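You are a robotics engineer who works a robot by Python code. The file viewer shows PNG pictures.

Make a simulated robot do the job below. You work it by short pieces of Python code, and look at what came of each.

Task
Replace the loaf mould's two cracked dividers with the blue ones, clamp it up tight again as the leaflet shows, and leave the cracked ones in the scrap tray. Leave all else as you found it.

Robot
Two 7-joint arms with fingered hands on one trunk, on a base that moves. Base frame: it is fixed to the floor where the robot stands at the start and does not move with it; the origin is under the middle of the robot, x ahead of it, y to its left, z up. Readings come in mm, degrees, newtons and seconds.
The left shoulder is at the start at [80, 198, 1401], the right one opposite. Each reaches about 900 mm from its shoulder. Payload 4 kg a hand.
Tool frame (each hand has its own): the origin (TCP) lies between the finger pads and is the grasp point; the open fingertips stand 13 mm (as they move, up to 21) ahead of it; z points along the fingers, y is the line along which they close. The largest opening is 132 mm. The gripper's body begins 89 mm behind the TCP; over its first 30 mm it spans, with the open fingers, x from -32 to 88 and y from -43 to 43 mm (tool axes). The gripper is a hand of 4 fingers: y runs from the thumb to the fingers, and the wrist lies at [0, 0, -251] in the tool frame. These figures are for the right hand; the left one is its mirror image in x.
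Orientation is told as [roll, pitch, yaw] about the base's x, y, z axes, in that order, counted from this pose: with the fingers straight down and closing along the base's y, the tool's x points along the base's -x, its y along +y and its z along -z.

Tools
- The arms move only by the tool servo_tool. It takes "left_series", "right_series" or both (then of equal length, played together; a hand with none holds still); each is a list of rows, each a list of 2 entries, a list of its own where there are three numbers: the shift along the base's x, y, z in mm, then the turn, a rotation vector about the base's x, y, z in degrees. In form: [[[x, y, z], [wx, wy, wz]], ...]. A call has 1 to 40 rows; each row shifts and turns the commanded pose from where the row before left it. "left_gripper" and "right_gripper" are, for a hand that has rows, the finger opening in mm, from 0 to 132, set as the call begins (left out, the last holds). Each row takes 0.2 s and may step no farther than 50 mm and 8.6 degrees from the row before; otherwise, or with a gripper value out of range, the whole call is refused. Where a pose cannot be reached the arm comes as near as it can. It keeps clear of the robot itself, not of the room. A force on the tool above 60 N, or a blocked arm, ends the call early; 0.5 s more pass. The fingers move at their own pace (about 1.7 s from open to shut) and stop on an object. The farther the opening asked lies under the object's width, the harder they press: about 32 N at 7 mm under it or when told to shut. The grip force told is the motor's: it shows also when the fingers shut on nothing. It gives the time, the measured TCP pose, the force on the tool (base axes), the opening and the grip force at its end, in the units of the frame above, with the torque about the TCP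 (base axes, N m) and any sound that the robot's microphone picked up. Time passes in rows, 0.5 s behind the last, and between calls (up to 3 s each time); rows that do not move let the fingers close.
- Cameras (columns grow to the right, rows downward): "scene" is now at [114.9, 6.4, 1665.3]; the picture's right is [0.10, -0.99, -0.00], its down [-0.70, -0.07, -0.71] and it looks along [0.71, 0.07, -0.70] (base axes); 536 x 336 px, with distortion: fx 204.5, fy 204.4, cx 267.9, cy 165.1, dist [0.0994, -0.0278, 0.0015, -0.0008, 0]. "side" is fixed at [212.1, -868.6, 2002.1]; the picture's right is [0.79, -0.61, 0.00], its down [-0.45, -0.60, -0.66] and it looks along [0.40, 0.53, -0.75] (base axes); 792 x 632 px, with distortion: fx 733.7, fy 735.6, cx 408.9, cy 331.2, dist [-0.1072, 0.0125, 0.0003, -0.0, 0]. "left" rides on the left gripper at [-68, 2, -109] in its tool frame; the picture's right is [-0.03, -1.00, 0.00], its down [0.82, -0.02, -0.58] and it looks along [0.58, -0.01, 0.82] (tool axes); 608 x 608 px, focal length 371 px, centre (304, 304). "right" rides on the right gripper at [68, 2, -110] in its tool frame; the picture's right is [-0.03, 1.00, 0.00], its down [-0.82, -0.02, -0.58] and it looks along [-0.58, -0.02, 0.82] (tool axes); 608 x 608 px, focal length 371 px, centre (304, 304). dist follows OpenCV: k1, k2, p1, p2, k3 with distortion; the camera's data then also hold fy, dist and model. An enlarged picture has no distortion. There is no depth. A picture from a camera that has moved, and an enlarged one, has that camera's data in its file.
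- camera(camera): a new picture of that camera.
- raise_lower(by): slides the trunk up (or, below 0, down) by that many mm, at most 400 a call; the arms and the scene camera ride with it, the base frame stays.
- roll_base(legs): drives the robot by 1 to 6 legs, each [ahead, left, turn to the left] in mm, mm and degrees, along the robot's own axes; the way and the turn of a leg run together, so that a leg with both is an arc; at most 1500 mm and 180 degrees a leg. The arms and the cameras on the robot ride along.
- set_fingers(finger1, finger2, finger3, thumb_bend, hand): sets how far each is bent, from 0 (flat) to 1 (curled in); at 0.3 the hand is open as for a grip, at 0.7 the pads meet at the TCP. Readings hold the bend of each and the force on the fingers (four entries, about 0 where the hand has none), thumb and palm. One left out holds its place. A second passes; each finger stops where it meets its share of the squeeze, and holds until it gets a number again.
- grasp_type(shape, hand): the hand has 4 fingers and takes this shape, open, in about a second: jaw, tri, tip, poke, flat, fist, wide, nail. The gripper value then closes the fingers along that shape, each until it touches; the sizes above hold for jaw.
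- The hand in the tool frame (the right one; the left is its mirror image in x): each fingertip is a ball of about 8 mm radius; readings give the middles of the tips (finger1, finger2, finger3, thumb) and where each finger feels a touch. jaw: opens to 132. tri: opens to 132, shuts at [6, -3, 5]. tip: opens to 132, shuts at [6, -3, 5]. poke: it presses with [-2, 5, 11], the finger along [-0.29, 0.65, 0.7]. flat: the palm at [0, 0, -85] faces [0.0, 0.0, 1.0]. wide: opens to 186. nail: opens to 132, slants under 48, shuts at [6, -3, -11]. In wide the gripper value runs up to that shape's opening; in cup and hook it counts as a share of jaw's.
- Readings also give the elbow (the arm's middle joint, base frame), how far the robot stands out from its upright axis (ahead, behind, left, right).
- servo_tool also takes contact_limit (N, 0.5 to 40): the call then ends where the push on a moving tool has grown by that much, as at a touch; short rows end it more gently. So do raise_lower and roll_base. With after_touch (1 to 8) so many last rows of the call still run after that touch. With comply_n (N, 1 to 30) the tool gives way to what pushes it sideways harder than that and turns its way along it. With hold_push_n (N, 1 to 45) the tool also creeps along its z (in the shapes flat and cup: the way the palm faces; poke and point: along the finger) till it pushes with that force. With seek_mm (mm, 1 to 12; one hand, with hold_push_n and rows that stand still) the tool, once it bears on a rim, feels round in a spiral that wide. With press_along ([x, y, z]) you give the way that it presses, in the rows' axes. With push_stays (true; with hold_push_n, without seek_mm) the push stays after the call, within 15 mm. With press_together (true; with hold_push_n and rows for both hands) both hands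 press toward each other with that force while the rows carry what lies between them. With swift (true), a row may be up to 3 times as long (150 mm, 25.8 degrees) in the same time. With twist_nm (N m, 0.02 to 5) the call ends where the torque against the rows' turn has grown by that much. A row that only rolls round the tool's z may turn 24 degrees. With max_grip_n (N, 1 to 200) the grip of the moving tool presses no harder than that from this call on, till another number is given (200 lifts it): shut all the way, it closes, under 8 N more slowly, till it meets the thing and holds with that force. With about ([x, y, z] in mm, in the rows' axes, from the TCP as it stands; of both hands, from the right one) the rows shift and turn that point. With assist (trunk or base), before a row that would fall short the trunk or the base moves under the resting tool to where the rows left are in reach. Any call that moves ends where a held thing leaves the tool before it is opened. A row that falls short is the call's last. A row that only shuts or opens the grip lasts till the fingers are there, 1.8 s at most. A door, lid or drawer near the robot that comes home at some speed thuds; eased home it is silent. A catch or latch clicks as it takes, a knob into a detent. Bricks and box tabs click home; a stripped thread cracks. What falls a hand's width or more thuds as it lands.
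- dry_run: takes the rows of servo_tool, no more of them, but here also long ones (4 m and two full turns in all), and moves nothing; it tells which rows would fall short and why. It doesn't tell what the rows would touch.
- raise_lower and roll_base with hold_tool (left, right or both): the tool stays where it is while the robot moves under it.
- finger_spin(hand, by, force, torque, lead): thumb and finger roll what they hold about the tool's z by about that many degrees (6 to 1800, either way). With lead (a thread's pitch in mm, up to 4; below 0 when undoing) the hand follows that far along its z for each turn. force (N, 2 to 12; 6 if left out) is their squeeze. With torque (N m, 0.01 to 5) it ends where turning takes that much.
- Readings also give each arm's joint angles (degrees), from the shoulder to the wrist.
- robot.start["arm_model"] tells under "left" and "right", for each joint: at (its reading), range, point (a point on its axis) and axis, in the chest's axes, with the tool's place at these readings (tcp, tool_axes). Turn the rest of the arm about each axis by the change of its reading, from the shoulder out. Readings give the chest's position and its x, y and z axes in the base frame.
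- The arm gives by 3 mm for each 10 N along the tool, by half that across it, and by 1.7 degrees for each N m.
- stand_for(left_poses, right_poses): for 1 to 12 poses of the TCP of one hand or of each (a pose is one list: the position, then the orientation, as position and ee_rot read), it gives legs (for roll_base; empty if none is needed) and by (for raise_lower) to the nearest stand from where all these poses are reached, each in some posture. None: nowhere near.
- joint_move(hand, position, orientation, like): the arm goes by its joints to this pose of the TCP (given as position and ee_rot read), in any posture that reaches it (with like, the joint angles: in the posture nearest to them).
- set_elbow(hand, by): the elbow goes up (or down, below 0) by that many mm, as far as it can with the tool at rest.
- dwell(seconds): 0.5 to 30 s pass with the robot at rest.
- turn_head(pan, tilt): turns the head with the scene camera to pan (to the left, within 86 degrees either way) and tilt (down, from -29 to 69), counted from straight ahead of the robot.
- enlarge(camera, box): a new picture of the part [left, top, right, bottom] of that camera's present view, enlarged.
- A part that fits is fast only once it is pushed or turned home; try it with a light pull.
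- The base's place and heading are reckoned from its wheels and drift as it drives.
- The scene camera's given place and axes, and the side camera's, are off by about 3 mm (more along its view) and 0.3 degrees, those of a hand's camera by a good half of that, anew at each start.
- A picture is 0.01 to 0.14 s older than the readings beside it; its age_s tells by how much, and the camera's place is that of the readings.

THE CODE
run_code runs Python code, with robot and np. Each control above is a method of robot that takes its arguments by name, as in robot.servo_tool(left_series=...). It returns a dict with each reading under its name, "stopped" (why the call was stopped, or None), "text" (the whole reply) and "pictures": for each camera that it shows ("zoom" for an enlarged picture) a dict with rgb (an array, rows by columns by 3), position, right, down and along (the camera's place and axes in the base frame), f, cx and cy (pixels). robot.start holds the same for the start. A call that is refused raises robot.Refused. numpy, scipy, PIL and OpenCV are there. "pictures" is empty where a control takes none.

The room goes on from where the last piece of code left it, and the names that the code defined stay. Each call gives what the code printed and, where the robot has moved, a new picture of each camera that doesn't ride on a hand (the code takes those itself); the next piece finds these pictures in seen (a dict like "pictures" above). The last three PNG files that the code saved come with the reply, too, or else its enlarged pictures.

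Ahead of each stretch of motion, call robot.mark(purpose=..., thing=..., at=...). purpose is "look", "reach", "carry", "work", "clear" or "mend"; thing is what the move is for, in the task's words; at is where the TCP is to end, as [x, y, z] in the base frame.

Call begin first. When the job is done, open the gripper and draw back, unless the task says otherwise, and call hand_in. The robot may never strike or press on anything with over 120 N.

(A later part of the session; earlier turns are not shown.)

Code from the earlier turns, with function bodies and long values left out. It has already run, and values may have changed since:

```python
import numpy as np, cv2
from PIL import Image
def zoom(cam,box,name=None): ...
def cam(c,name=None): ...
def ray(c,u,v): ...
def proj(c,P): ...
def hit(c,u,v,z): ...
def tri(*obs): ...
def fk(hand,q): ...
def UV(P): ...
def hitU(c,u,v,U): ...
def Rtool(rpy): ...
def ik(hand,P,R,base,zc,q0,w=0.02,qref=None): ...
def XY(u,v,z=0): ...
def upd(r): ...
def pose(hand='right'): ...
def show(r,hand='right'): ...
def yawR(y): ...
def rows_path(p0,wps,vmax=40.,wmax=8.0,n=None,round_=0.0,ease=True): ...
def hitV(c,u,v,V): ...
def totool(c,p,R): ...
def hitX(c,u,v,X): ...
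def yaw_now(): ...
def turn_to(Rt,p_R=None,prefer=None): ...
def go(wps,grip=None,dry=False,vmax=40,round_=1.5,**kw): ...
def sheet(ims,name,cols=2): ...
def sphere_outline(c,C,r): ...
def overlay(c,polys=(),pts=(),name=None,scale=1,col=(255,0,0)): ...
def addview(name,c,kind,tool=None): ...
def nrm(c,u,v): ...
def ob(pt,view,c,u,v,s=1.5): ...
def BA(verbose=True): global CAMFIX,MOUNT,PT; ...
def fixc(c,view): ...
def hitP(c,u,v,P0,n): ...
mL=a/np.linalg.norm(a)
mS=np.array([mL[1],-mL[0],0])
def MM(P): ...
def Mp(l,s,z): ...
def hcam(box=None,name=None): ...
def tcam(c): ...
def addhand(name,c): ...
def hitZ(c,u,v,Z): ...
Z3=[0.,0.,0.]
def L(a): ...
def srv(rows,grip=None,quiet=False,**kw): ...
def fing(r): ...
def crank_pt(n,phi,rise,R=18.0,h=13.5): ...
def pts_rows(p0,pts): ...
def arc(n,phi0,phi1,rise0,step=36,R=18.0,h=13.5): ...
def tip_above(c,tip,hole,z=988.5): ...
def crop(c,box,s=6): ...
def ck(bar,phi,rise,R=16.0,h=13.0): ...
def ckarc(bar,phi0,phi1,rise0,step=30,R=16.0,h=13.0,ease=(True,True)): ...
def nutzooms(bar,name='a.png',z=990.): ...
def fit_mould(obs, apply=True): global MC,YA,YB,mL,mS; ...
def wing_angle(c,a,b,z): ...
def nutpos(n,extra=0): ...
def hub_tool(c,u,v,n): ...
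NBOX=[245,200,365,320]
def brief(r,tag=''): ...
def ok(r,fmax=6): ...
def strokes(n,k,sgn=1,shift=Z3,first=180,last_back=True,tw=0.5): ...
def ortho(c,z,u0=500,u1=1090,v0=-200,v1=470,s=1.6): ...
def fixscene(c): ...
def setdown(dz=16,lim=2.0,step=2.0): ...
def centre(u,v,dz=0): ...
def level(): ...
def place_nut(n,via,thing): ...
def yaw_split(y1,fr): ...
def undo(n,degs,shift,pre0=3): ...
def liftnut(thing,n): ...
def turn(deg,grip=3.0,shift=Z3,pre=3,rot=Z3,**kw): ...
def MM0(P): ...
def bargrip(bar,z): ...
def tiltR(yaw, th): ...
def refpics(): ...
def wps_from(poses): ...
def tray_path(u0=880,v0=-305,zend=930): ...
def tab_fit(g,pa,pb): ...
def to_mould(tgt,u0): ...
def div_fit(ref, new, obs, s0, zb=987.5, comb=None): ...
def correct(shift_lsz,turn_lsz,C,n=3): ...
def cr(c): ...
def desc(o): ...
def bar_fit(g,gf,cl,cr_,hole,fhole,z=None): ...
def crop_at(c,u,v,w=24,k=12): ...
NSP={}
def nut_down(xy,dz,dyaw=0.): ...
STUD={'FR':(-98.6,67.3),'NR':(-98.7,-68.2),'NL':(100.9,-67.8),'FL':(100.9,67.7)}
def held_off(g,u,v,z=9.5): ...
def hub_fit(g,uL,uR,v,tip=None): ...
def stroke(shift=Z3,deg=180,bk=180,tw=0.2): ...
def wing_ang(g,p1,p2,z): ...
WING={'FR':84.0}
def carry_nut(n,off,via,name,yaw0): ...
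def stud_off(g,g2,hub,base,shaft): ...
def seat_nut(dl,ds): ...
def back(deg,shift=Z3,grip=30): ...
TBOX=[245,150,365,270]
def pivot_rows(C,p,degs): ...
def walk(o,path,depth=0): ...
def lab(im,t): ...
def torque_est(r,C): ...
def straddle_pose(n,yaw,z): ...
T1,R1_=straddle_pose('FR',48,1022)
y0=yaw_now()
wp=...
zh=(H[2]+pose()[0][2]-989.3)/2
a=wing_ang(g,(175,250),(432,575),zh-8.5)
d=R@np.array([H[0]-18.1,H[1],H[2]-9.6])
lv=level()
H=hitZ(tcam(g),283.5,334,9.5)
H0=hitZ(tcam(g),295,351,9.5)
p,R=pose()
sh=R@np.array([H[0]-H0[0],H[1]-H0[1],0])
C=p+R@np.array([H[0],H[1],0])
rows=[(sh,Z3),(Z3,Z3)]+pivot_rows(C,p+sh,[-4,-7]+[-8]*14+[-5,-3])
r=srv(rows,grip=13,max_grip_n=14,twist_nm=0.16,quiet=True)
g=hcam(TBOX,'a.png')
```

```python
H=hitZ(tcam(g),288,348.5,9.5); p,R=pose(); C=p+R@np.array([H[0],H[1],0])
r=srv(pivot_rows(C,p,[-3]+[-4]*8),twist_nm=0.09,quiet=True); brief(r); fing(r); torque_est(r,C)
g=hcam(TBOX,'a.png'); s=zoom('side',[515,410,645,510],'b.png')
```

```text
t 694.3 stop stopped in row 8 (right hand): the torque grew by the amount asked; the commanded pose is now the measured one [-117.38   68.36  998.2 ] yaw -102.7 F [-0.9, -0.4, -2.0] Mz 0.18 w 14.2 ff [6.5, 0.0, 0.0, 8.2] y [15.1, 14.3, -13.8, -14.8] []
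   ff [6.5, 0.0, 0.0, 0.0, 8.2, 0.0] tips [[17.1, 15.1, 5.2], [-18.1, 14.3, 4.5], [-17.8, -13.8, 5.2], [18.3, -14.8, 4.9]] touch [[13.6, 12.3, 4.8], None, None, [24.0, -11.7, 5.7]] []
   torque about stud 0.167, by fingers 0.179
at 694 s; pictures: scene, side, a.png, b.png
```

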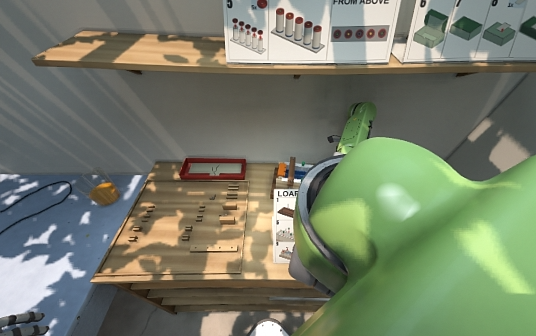

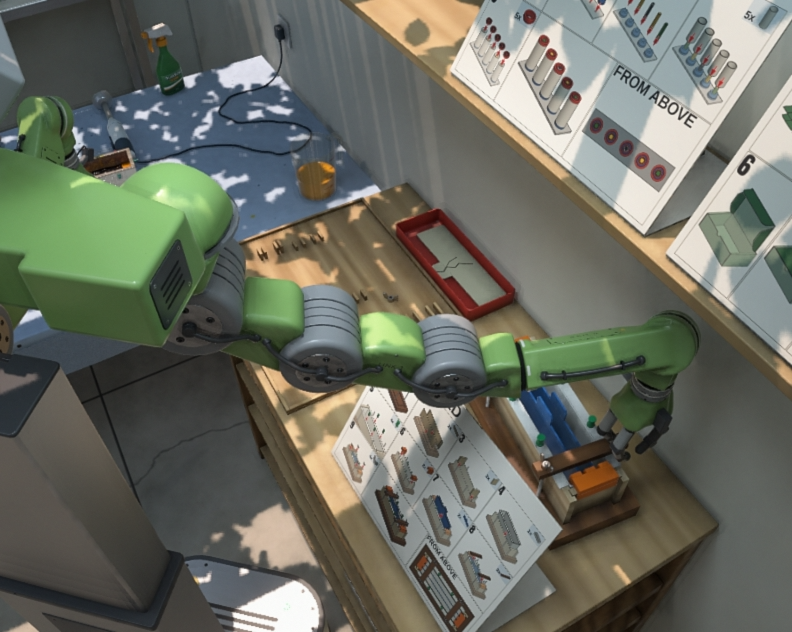

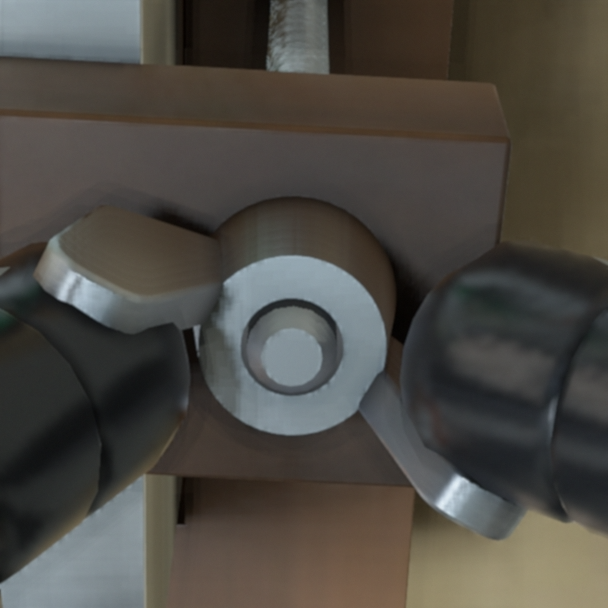

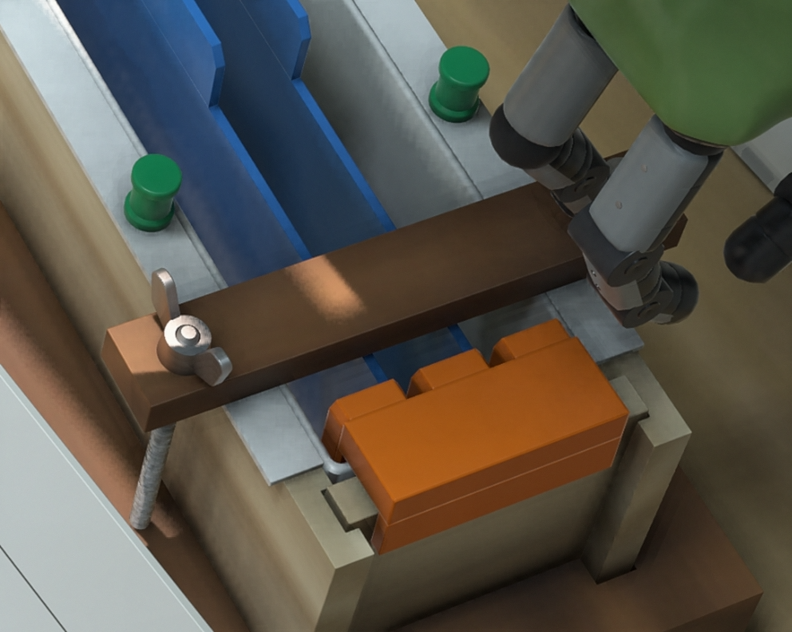

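```python
p=pose()[0]; robot.mark(purpose='clear',thing='wing nut (far right)',at=L(p+[0,0,22]))
rows=pivot_rows(C,p,[3,3]); rows+=[((0,0,4),Z3),((0,0,9),(0,0,1)),((0,0,10),(0,0,2))]
r=srv(rows,grip=26,quiet=True); brief(r)
c=zoom('scene',[190,185,250,240]); Cs=fixscene(c); im=np.ascontiguousarray(c['rgb']).copy()
for k in ('FL','NL'):
    u,v=proj(Cs,NSP[k][0]); cv2.circle(im,(int(u),int(v)),4,(255,0,0),1)
Image.fromarray(im).save('c.png')
P,yw=NSP['FL']; p=pose()[0]
wp=wps_from([(p+[0,0,12]+22*mL-6*mS,yawR(-92)),(XY(915,-300,1037),yawR(-84)),(XY(880,-100,1030),yawR(-72)),(XY(848,80,975),yawR(-58)),(np.r_[P[:2],925],yawR(yw)),(np.r_[P[:2],894],yawR(yw))])
if ok(r) and go(wp,dry=True,vmax=40,round_=.8):
    robot.mark(purpose='reach',thing='wing nut (far left)',at=L(np.r_[P[:2],874]))
    r=go(wp,grip=30,vmax=40,round_=.8); print(UV(pose()[0]))
    g=hcam([245,175,365,295]); gf=hcam(None); sheet([g['rgb'],gf['rgb']],'a.png',2)
    s=zoom('side',[465,320,655,520],'b.png')
```

```text
t 695.8 stop None [-117.12   70.37 1021.5 ] yaw -93.9 F [0.2, -0.2, -0.1] Mz 0.01 w 26.9 ff [0.0, 0.0, 0.0, 0.0] y [21.2, 21.3, -21.6, -20.8] []
every row is in reach
t 700.5 stop: None | p [850.3, 26.8, 894.1] rot [0.0, 0.0, -55.9] F [0.6, -0.4, -0.3] M [0.03, 0.03, 0.04] w 30.8 g 0.0
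   q [9.8, 42.3, -0.7, 47.3, 145.7, 107.6, 142.3] elbow [585.3, -127.9, 1186.8] chest [182.5, -158.6, 1413.7]
[839.29 139.02 894.1 ]
at 701 s; pictures: scene, side, c.png, a.png, b.png
```

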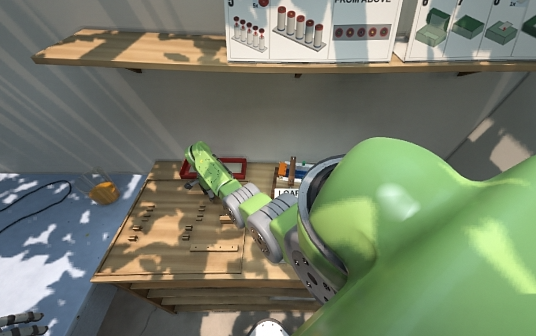

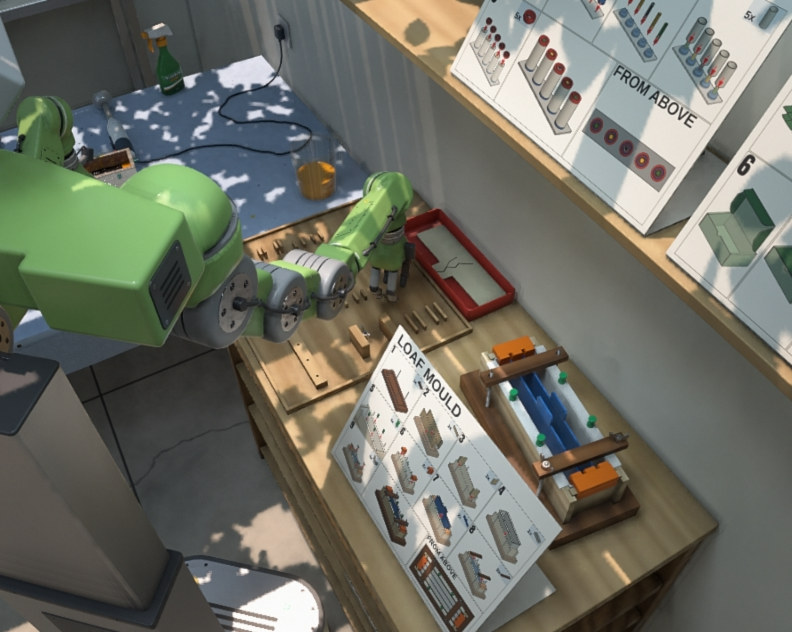

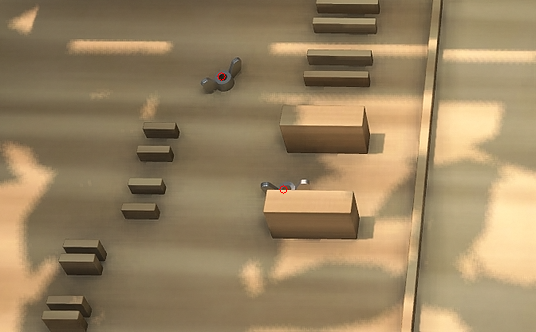

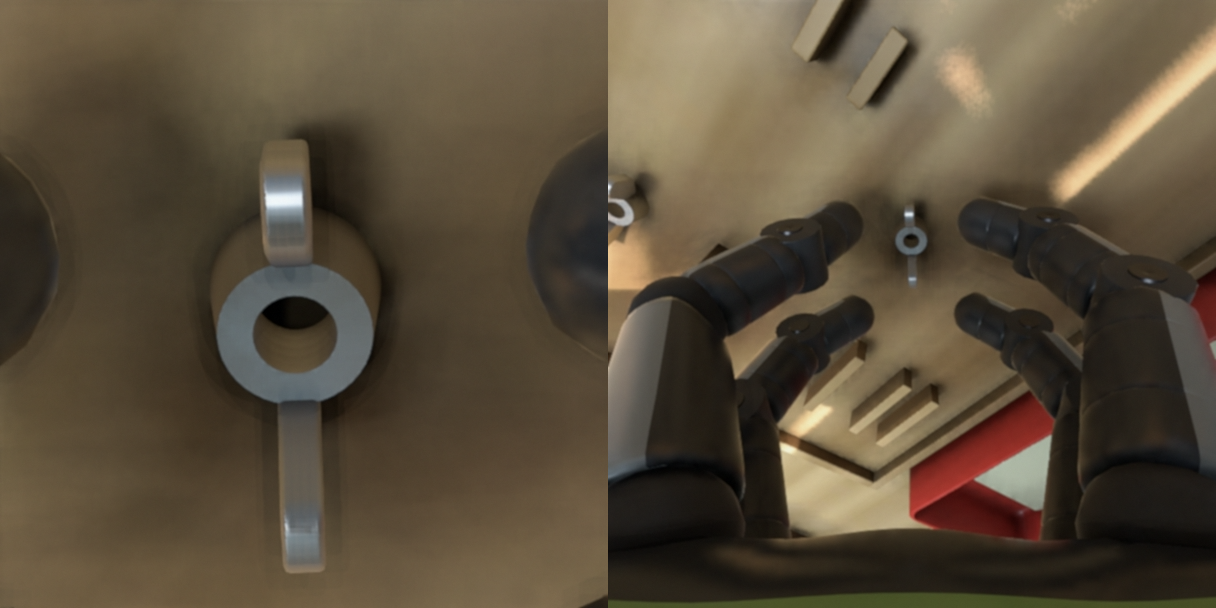

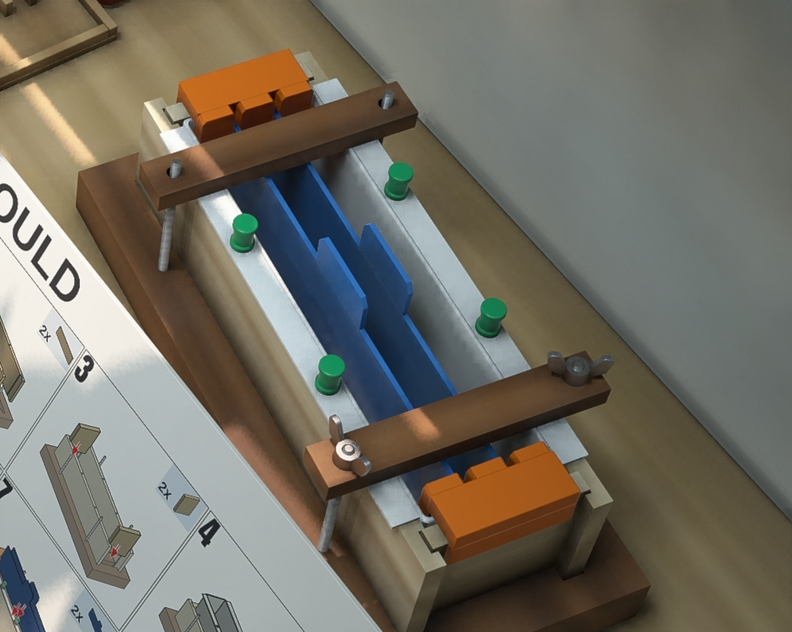

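```python
H=hub_fit(g,216.5,373.5,334); zh=pose()[0][2]-865.5; H2=hitZ(tcam(g),295,334,(zh+H[2])/2); print(zh,H2); a=wing_ang(g,(286,205),(302,530),H2[2]-8.5)
r=nut_down((H2[0],H2[1]-0.6),H2[2]-9.3,dyaw=a)
r=srv([(Z3,Z3)]*2,grip=0,max_grip_n=5,quiet=True); brief(r); print(UV(pose()[0]))
g=hcam(NBOX,'a.png')
```

```text
hub [ 0.48 -0.49 29.06]
28.600000000000023 [ 0.59 -0.48 28.83]
wings ccw of hand by 1.0 len 27.2
 t 701.6 stop None [ 450.2  -127.87  874.8 ] yaw -55.0 F [-0.7, -0.5, 0.2] Mz 0.01 w 18.8 ff [0.1, 0.0, 0.0, 0.0] y [17.2, 18.2, -17.4, -17.6] []
 t 703.0 stop None [ 450.11 -127.84  875.3 ] yaw -55.0 F [0.0, 0.5, -0.6] Mz 0.0 w 0.0 ff [3.4, 2.7, 2.8, 3.4] y [8.6, 6.0, -8.6, -7.9] []
[838.18 138.98 875.3 ]
at 703 s; pictures: scene, side, a.png
```

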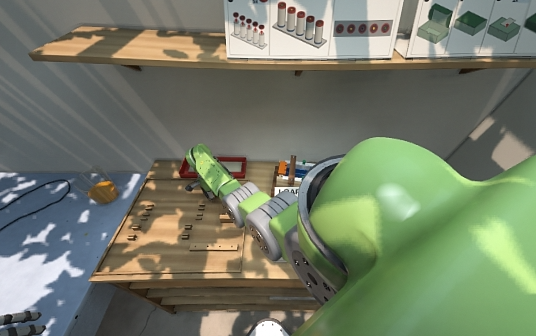

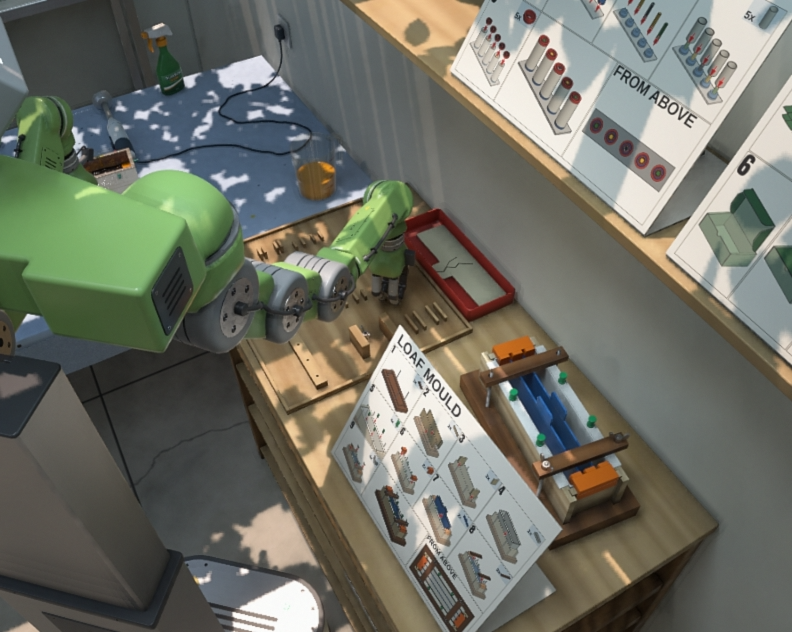

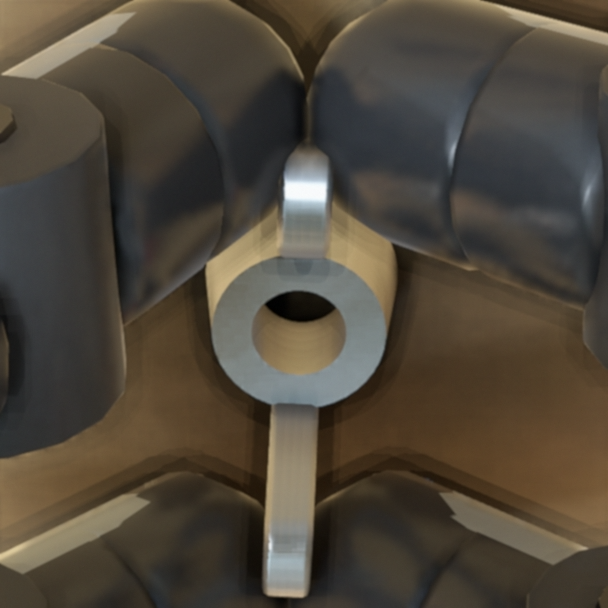

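```python
off=held_off(g,299,333,10); print(off)
r=carry_nut('FL',off,[(XY(850,85,975),yawR(-25)),(XY(905,-80,1028),yawR(40))],'wing nut (far left)',-53)
g=hcam(NBOX); g2=hcam([245,140,365,260]); sheet([g['rgb'],g2['rgb']],'a.png',2); s=zoom('side',[535,315,595,365],'b.png')
```

```text
[-0.18 -0.13 10.  ]
every row is in reach
t 708.2 stop: None | p [939.4, -364.3, 1013.9] rot [0.1, 0.0, 74.1] F [-0.2, 0.5, 0.2] M [0.01, -0.01, 0.03] w 0.0 g 3.6
   q [51.0, 37.8, 28.9, 34.9, 135.1, 126.8, -39.5] elbow [633.3, -308.7, 1242.3] chest [182.9, -160.6, 1407.0]
 t 708.2 stop None [  99.02   66.86 1013.9 ] yaw 74.1 F [-0.2, 0.5, 0.2] Mz 0.03 w 0.0 ff [3.8, 2.6, 2.7, 3.7] y [9.6, 6.0, -8.6, -6.3] []
at 708 s; pictures: scene, side, a.png, b.png
```

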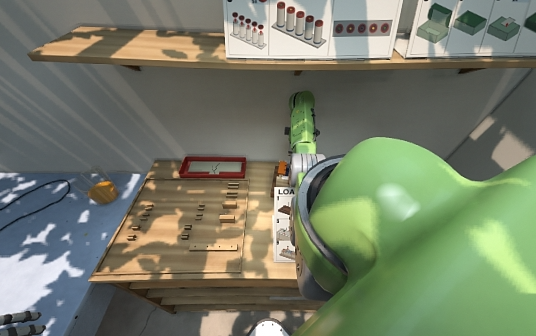

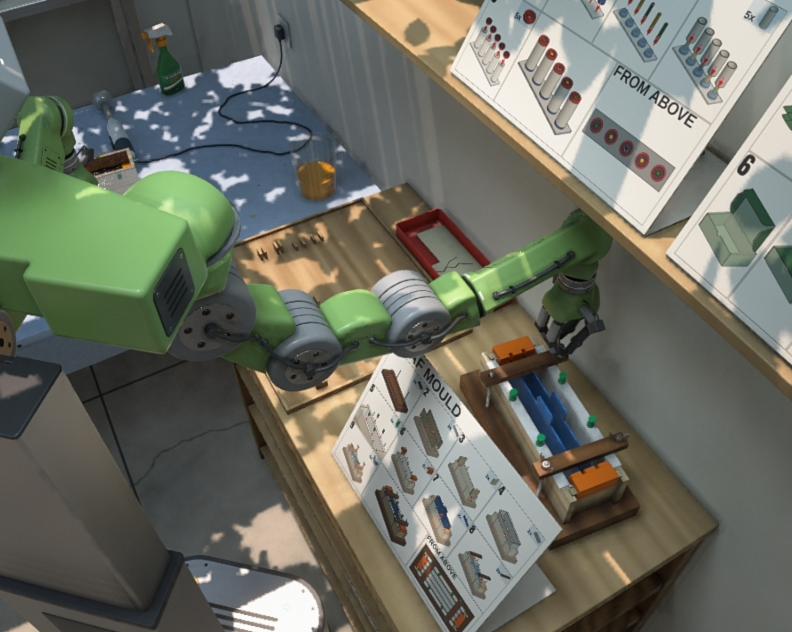

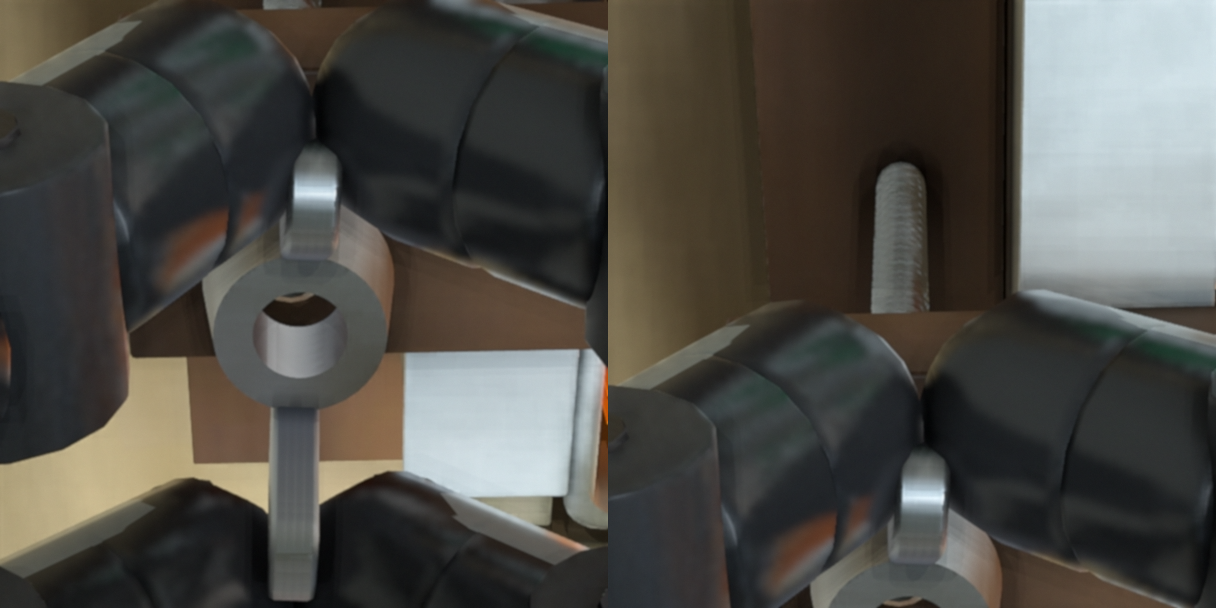

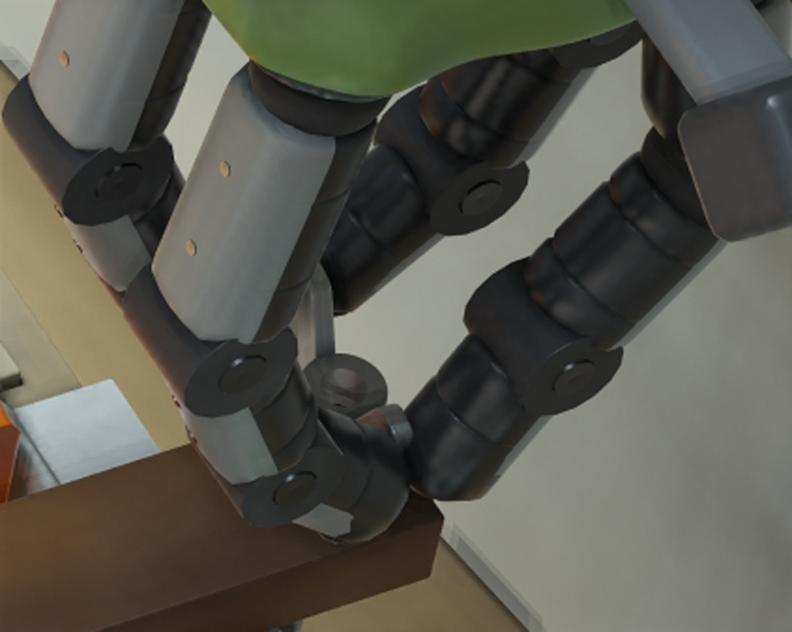

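```python
d=stud_off(g,g2,(299.5,335),(293,176),(293,310))
print('bar edges',MM(hit(g2,310,374,981)),MM(hit(g,180,357,981)),MM(hit(g,500,351,981)))
tipP=hit(g,293,301,991.4-.5); print('tip far edge',MM(tipP))
```

```text
hub [  99.08   66.93 1004.4 ] base [101.21  67.89 885.  ] shaft [102.3   67.76 929.  ]
offset l,s [2.13 0.69]
bar edges [ 88.68  65.89 981.  ] [114.25  77.59 981.  ] [114.28  50.08 981.  ]
tip far edge [103.66  67.56 990.9 ]
at 708 s; pictures: none, as the robot has not moved
```

```python
r=seat_nut(2.0,0.5)
g=hcam(NBOX,'a.png')
```

```text
t 710.6 stop stopped in row 9 (right hand): the force on the tool changed by as much as was asked; the commanded pose now lies on the row's line, as far along as the tool got [ 101.64   67.66 1002.1 ] yaw 74.1 F [0.5, 0.3, -1.5] Mz 0.03 w 0.0 ff [3.9, 2.1, 2.7, 4.2] y [9.6, 6.0, -8.3, -6.3] []
at 711 s; pictures: scene, side, a.png
```

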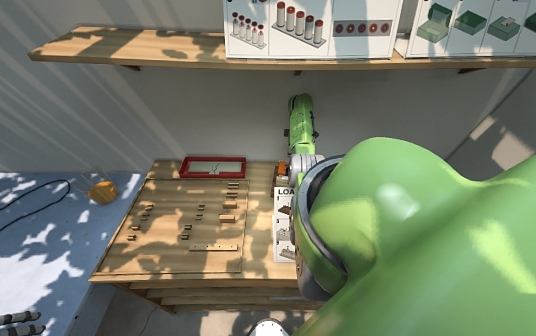

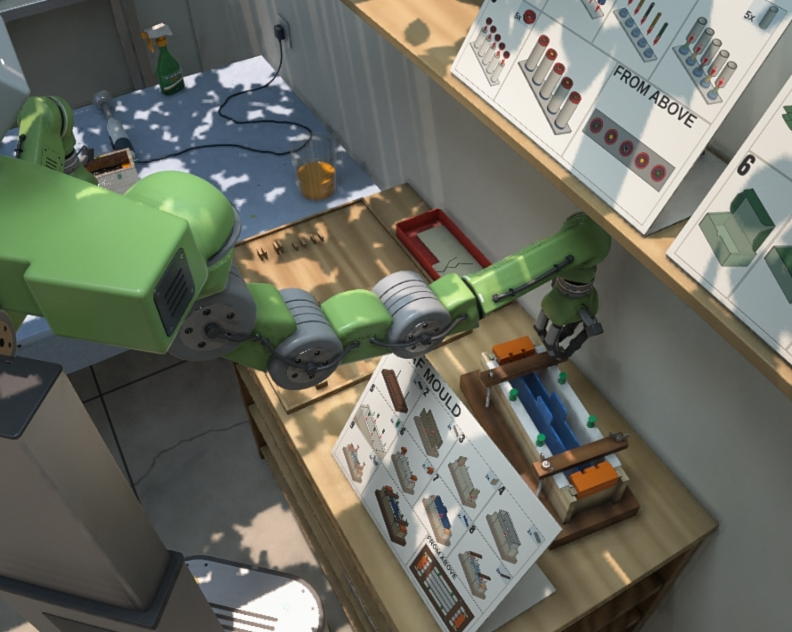

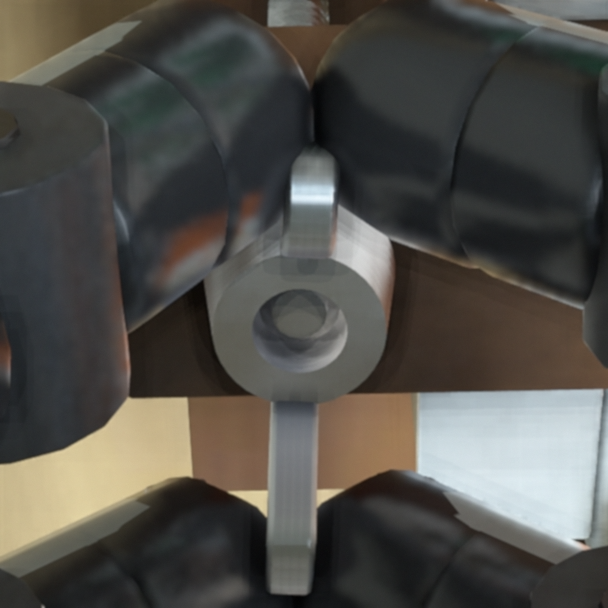

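```python
H=hub_fit(g,213,388,329.5,(298,314))
robot.mark(purpose='work',thing='wing nut (far left)',at=L(Mp(*STUD['FL'],999.5)))
R=pose()[1]
r=turn(-180,grip=3.0,shift=R@np.array([0.4,0,0.3]),pre=2,max_grip_n=10); g=hcam(NBOX); ims=[g['rgb']]
if ok(r):
    r=back(184,shift=np.array([0,0,-0.5])); g1=hcam(NBOX); ims.append(g1['rgb'])
sheet(ims,'a.png',2)
```

```text
hub [ 0.11 -0.02  9.98] tip above hub -2.27
turn t 713.3 stop None [ 100.06   67.6  1001.6 ] yaw -105.9 F [0.6, 0.3, -0.8] Mz 0.06 w 2.4 ff [0.0, 1.3, 0.1, 1.2] y [10.0, 9.1, -8.3, -8.5] []
back t 716.4 stop None [ 100.02   67.82 1001.5 ] yaw 78.2 F [-0.1, 0.3, -0.8] Mz 0.02 w 29.7 ff [0.0, 0.0, 0.0, 0.0] y [22.9, 23.4, -22.6, -22.6] []
at 716 s; pictures: scene, side, a.png
```

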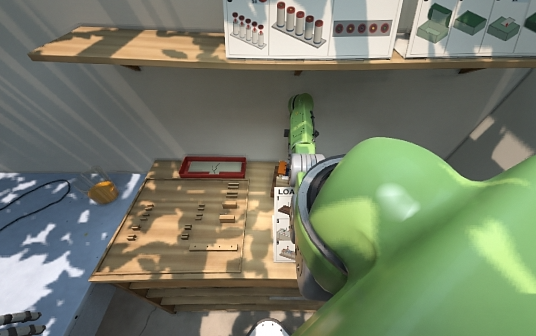

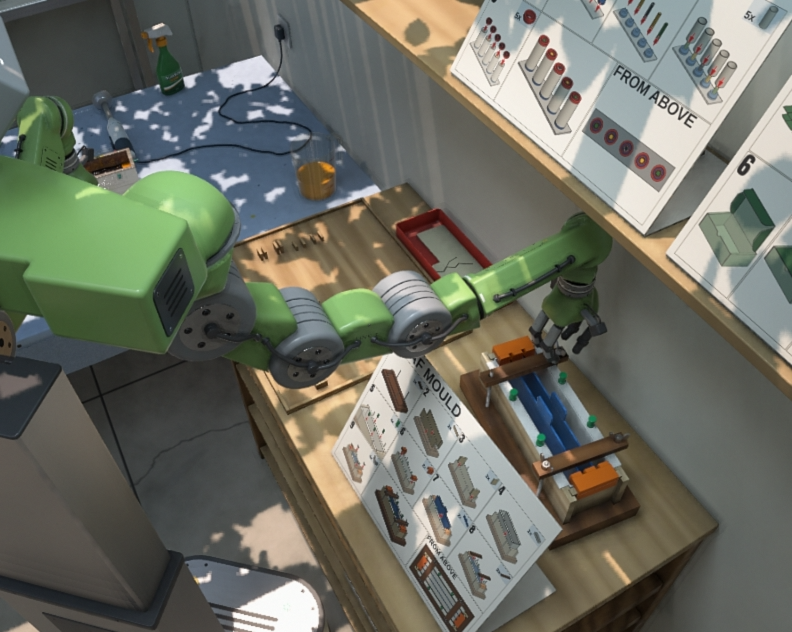

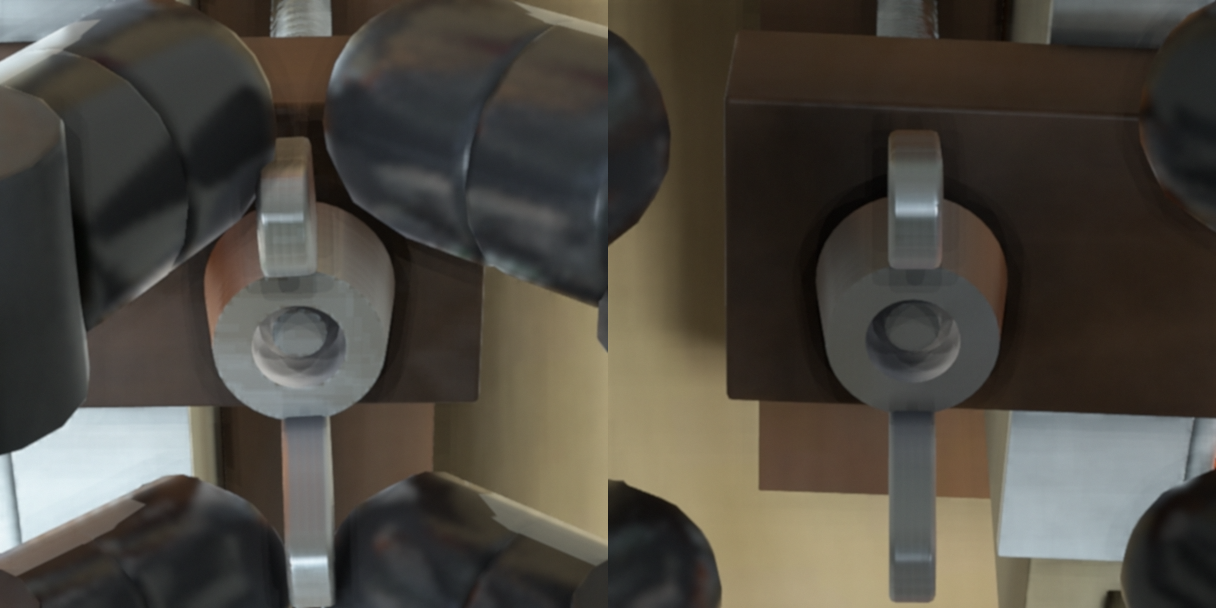

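```python
def run_down(n,first=Z3):
    ims=[]; global r,g
    for i in range(n):
        r=turn(-184,grip=4.0,shift=first if i==0 else Z3,twist_nm=0.2)
        if not ok(r): break
        r=back(184,shift=np.array([0,0,-0.5])); g=hcam(NBOX); ims.append(g['rgb'])
        if not ok(r): break
    sheet(ims,'a.png',3)
run_down(3,pose()[1]@np.array([0.25,0.2,0]))
```

```text
turn t 720.6 stop None [ 100.57   66.83 1001.  ] yaw -105.8 F [-0.1, -1.5, -0.3] Mz 0.03 w 5.9 ff [4.4, 5.2, 3.8, 4.9] y [8.1, 8.6, -6.8, -8.4] []
back t 724.3 stop None [ 103.01   66.65 1002.1 ] yaw 78.3 F [-0.5, 0.5, -0.4] Mz 0.05 w 30.1 ff [0.1, 0.0, 0.0, 0.0] y [22.2, 22.1, -22.7, -23.0] []
turn t 727.8 stop None [ 101.11   67.61 1000.6 ] yaw -106.1 F [1.0, 0.8, -0.7] Mz 0.04 w 4.3 ff [0.0, 1.5, 0.0, 1.4] y [10.3, 9.9, -9.7, -9.3] []
back t 730.9 stop None [ 101.96   67.68 1000.1 ] yaw 78.2 F [-0.1, 0.5, 0.5] Mz 0.0 w 30.7 ff [0.0, 0.0, 0.0, 0.0] y [23.1, 23.6, -22.5, -22.9] []
turn t 734.6 stop None [ 101.35   68.47 1000.8 ] yaw -106.0 F [-0.6, 0.1, -0.8] Mz 0.0 w 3.5 ff [0.1, 1.5, 0.0, 1.0] y [10.0, 9.9, -10.2, -8.8] []
back t 737.7 stop None [ 101.92   67.17 1000.8 ] yaw 78.4 F [0.8, 0.7, 0.7] Mz -0.01 w 29.3 ff [0.1, 0.0, 0.0, 0.0] y [22.5, 23.2, -23.0, -23.1] []
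at 738 s; pictures: scene, side, a.png
```

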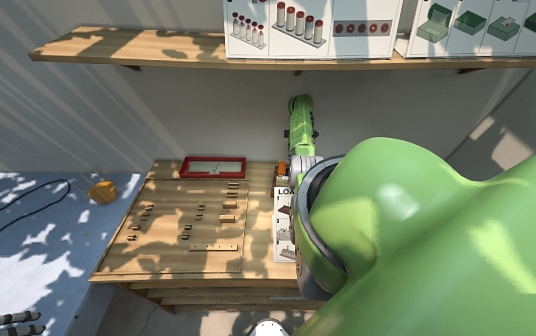

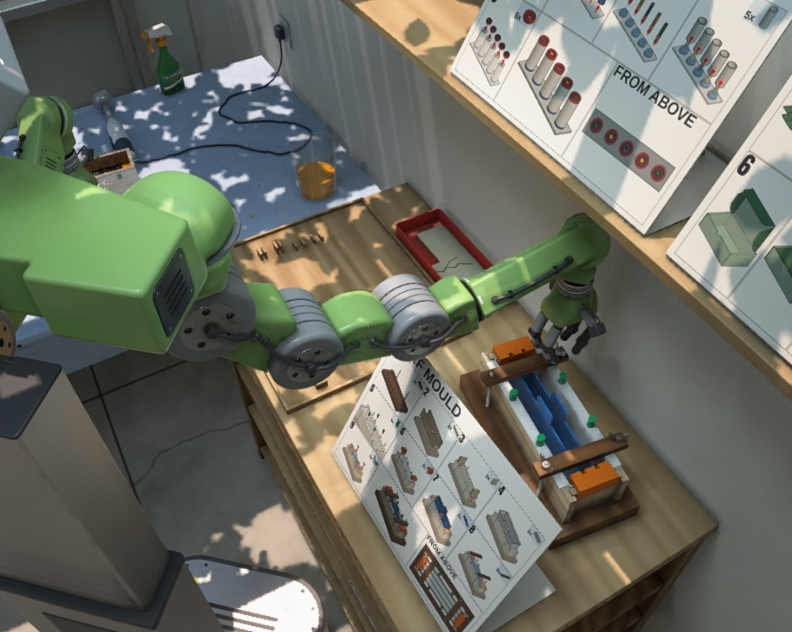

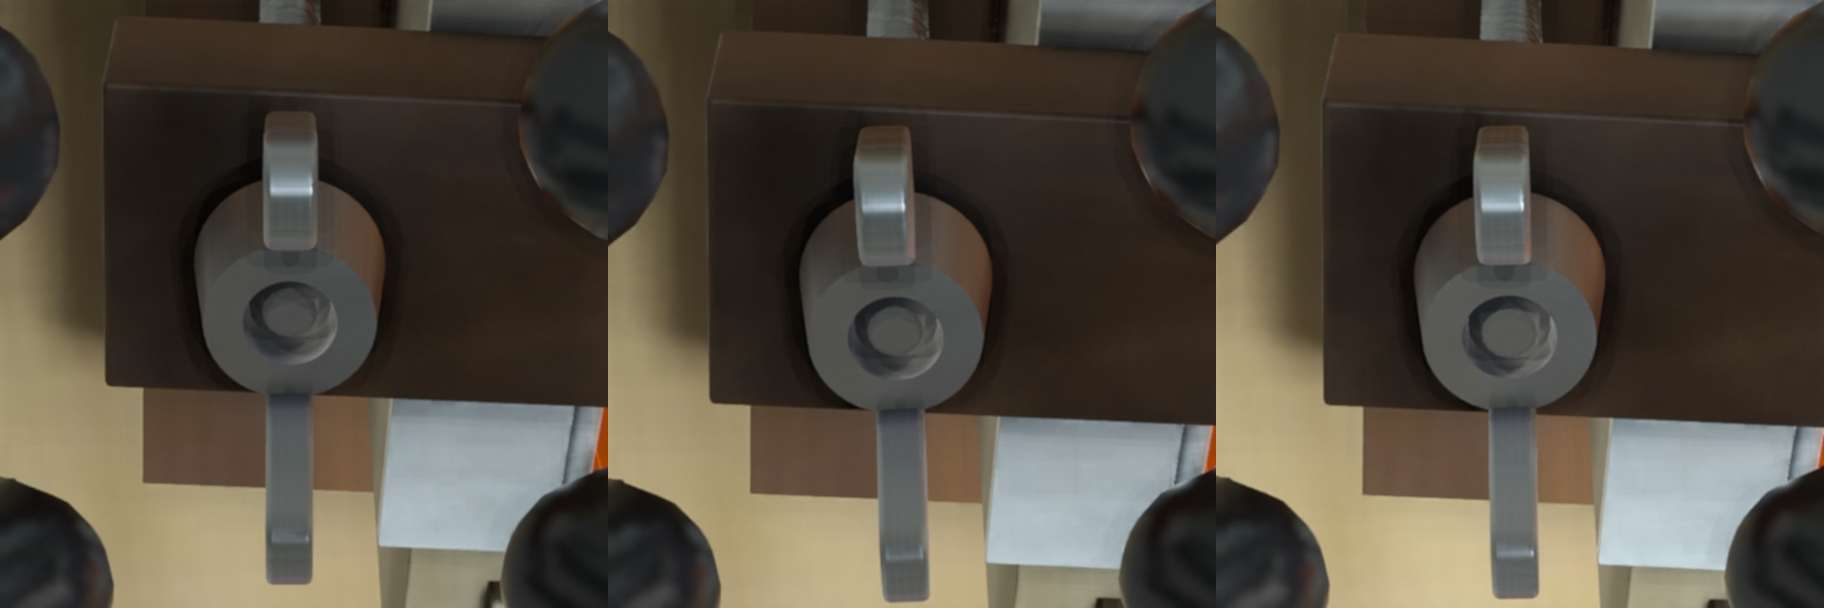

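```python
H=hub_fit(g,206,381,335.5,(293,331.5))
run_down(3,pose()[1]@np.array([0.1,-0.4,0]))
```

```text
hub [-0.22 -0.53  9.72] tip above hub -0.58
turn t 741.2 stop None [ 101.13   68.43 1001.8 ] yaw -106.3 F [-0.5, 0.0, -2.0] Mz 0.04 w 3.2 ff [0.0, 1.3, 0.1, 1.4] y [9.9, 10.5, -11.1, -9.9] []
back t 744.5 stop None [ 101.16   68.53 1000.9 ] yaw 78.1 F [0.4, -0.3, 0.6] Mz 0.0 w 29.4 ff [0.0, 0.1, 0.1, 0.1] y [23.1, 22.7, -23.5, -22.6] []
turn t 748.0 stop None [101.15  66.66 998.5 ] yaw -106.1 F [-0.2, -3.2, 0.3] Mz 0.04 w 4.6 ff [1.7, 3.1, 1.8, 2.7] y [8.8, 9.8, -7.1, -7.6] []
back t 751.7 stop None [102.05  68.38 999.8 ] yaw 78.2 F [0.5, -0.5, 0.2] Mz 0.02 w 30.1 ff [0.0, 0.1, 0.0, 0.1] y [23.4, 23.4, -23.2, -21.7] []
turn t 755.4 stop None [ 99.49  67.76 998.7 ] yaw -106.1 F [-0.5, -4.4, 0.1] Mz 0.01 w 6.1 ff [5.1, 7.6, 5.8, 6.0] y [5.6, 6.8, -6.1, -8.1] []
back t 759.9 stop None [ 100.41   68.43 1000.8 ] yaw 78.2 F [-0.6, -0.3, -0.2] Mz 0.03 w 30.1 ff [0.0, 0.0, 0.0, 0.0] y [23.0, 22.8, -23.0, -23.4] []
at 760 s; pictures: scene, side, a.png
```

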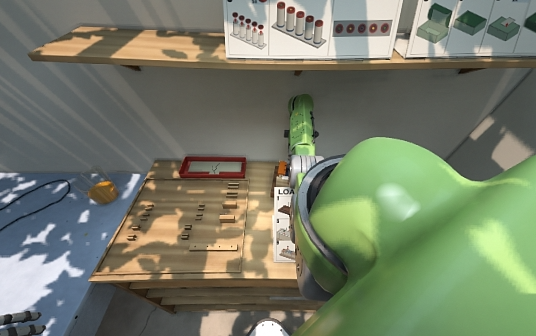

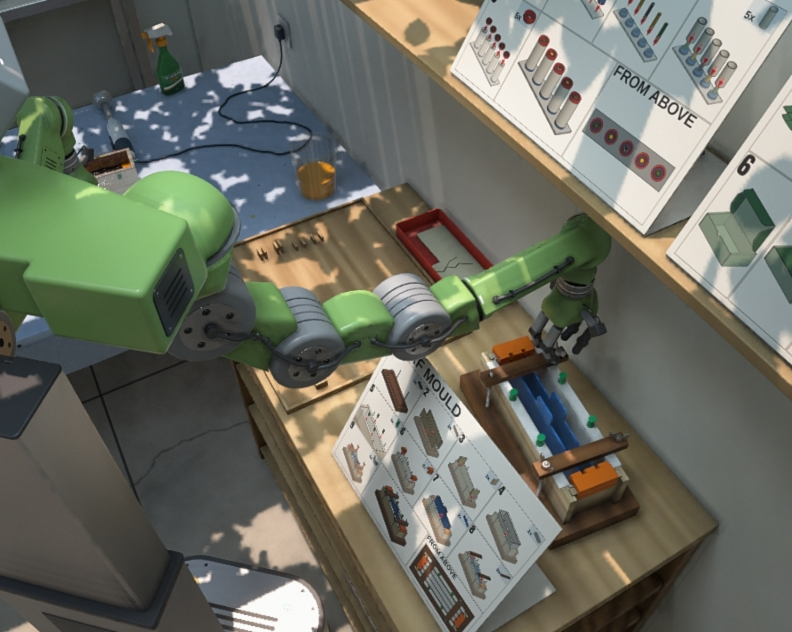

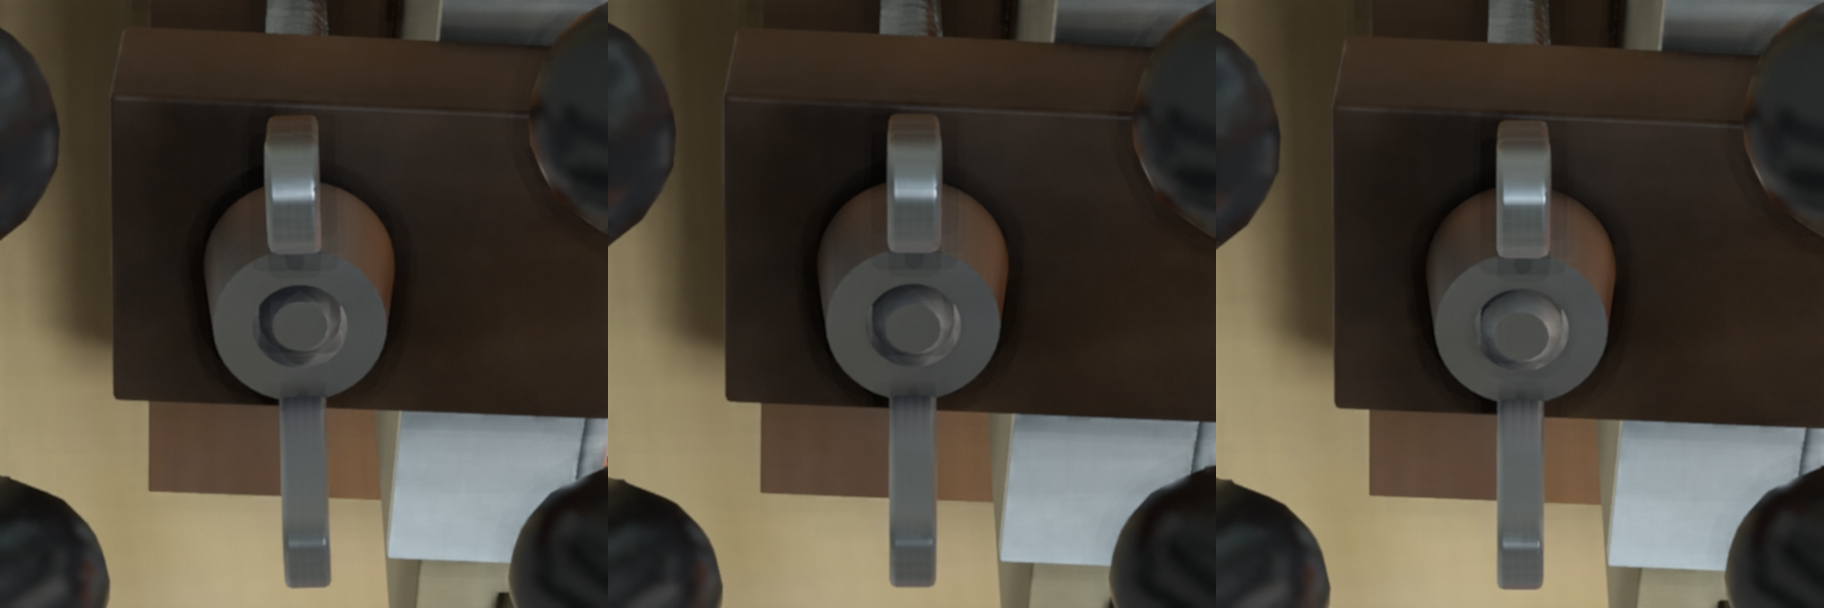

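```python
H=hub_fit(g,219,393,329.5,(306,337))
r=turn(-158,grip=4.0,shift=pose()[1]@np.array([0.3,0.3,0.3]),twist_nm=0.15); fing(r)
g=hcam(NBOX,'a.png'); FG=dict(hand=hcam([150,150,460,460]),side=zoom('side',[525,290,615,375]),pose=pose(),r=r)
Image.fromarray(FG['hand']['rgb']).save('b.png'); Image.fromarray(FG['side']['rgb']).save('c.png')
```

```text
hub [-0.28  0.36 10.65] tip above hub 1.08
turn t 763.2 stop None [100.69  67.62 999.  ] yaw -79.9 F [0.3, 1.0, -2.2] Mz 0.04 w 4.1 ff [0.0, 1.3, 0.0, 1.5] y [10.6, 10.1, -9.9, -9.8] []
   ff [0.0, 1.3, 0.0, 0.0, 1.5, 0.0] tips [[18.2, 10.6, 5.0], [-17.7, 10.1, 4.9], [-18.1, -9.9, 5.1], [18.6, -9.8, 5.8]] touch [None, [-17.8, 4.4, 5.1], None, [16.2, -3.4, 3.8]] []
at 763 s; pictures: scene, side, a.png, b.png, c.png
```

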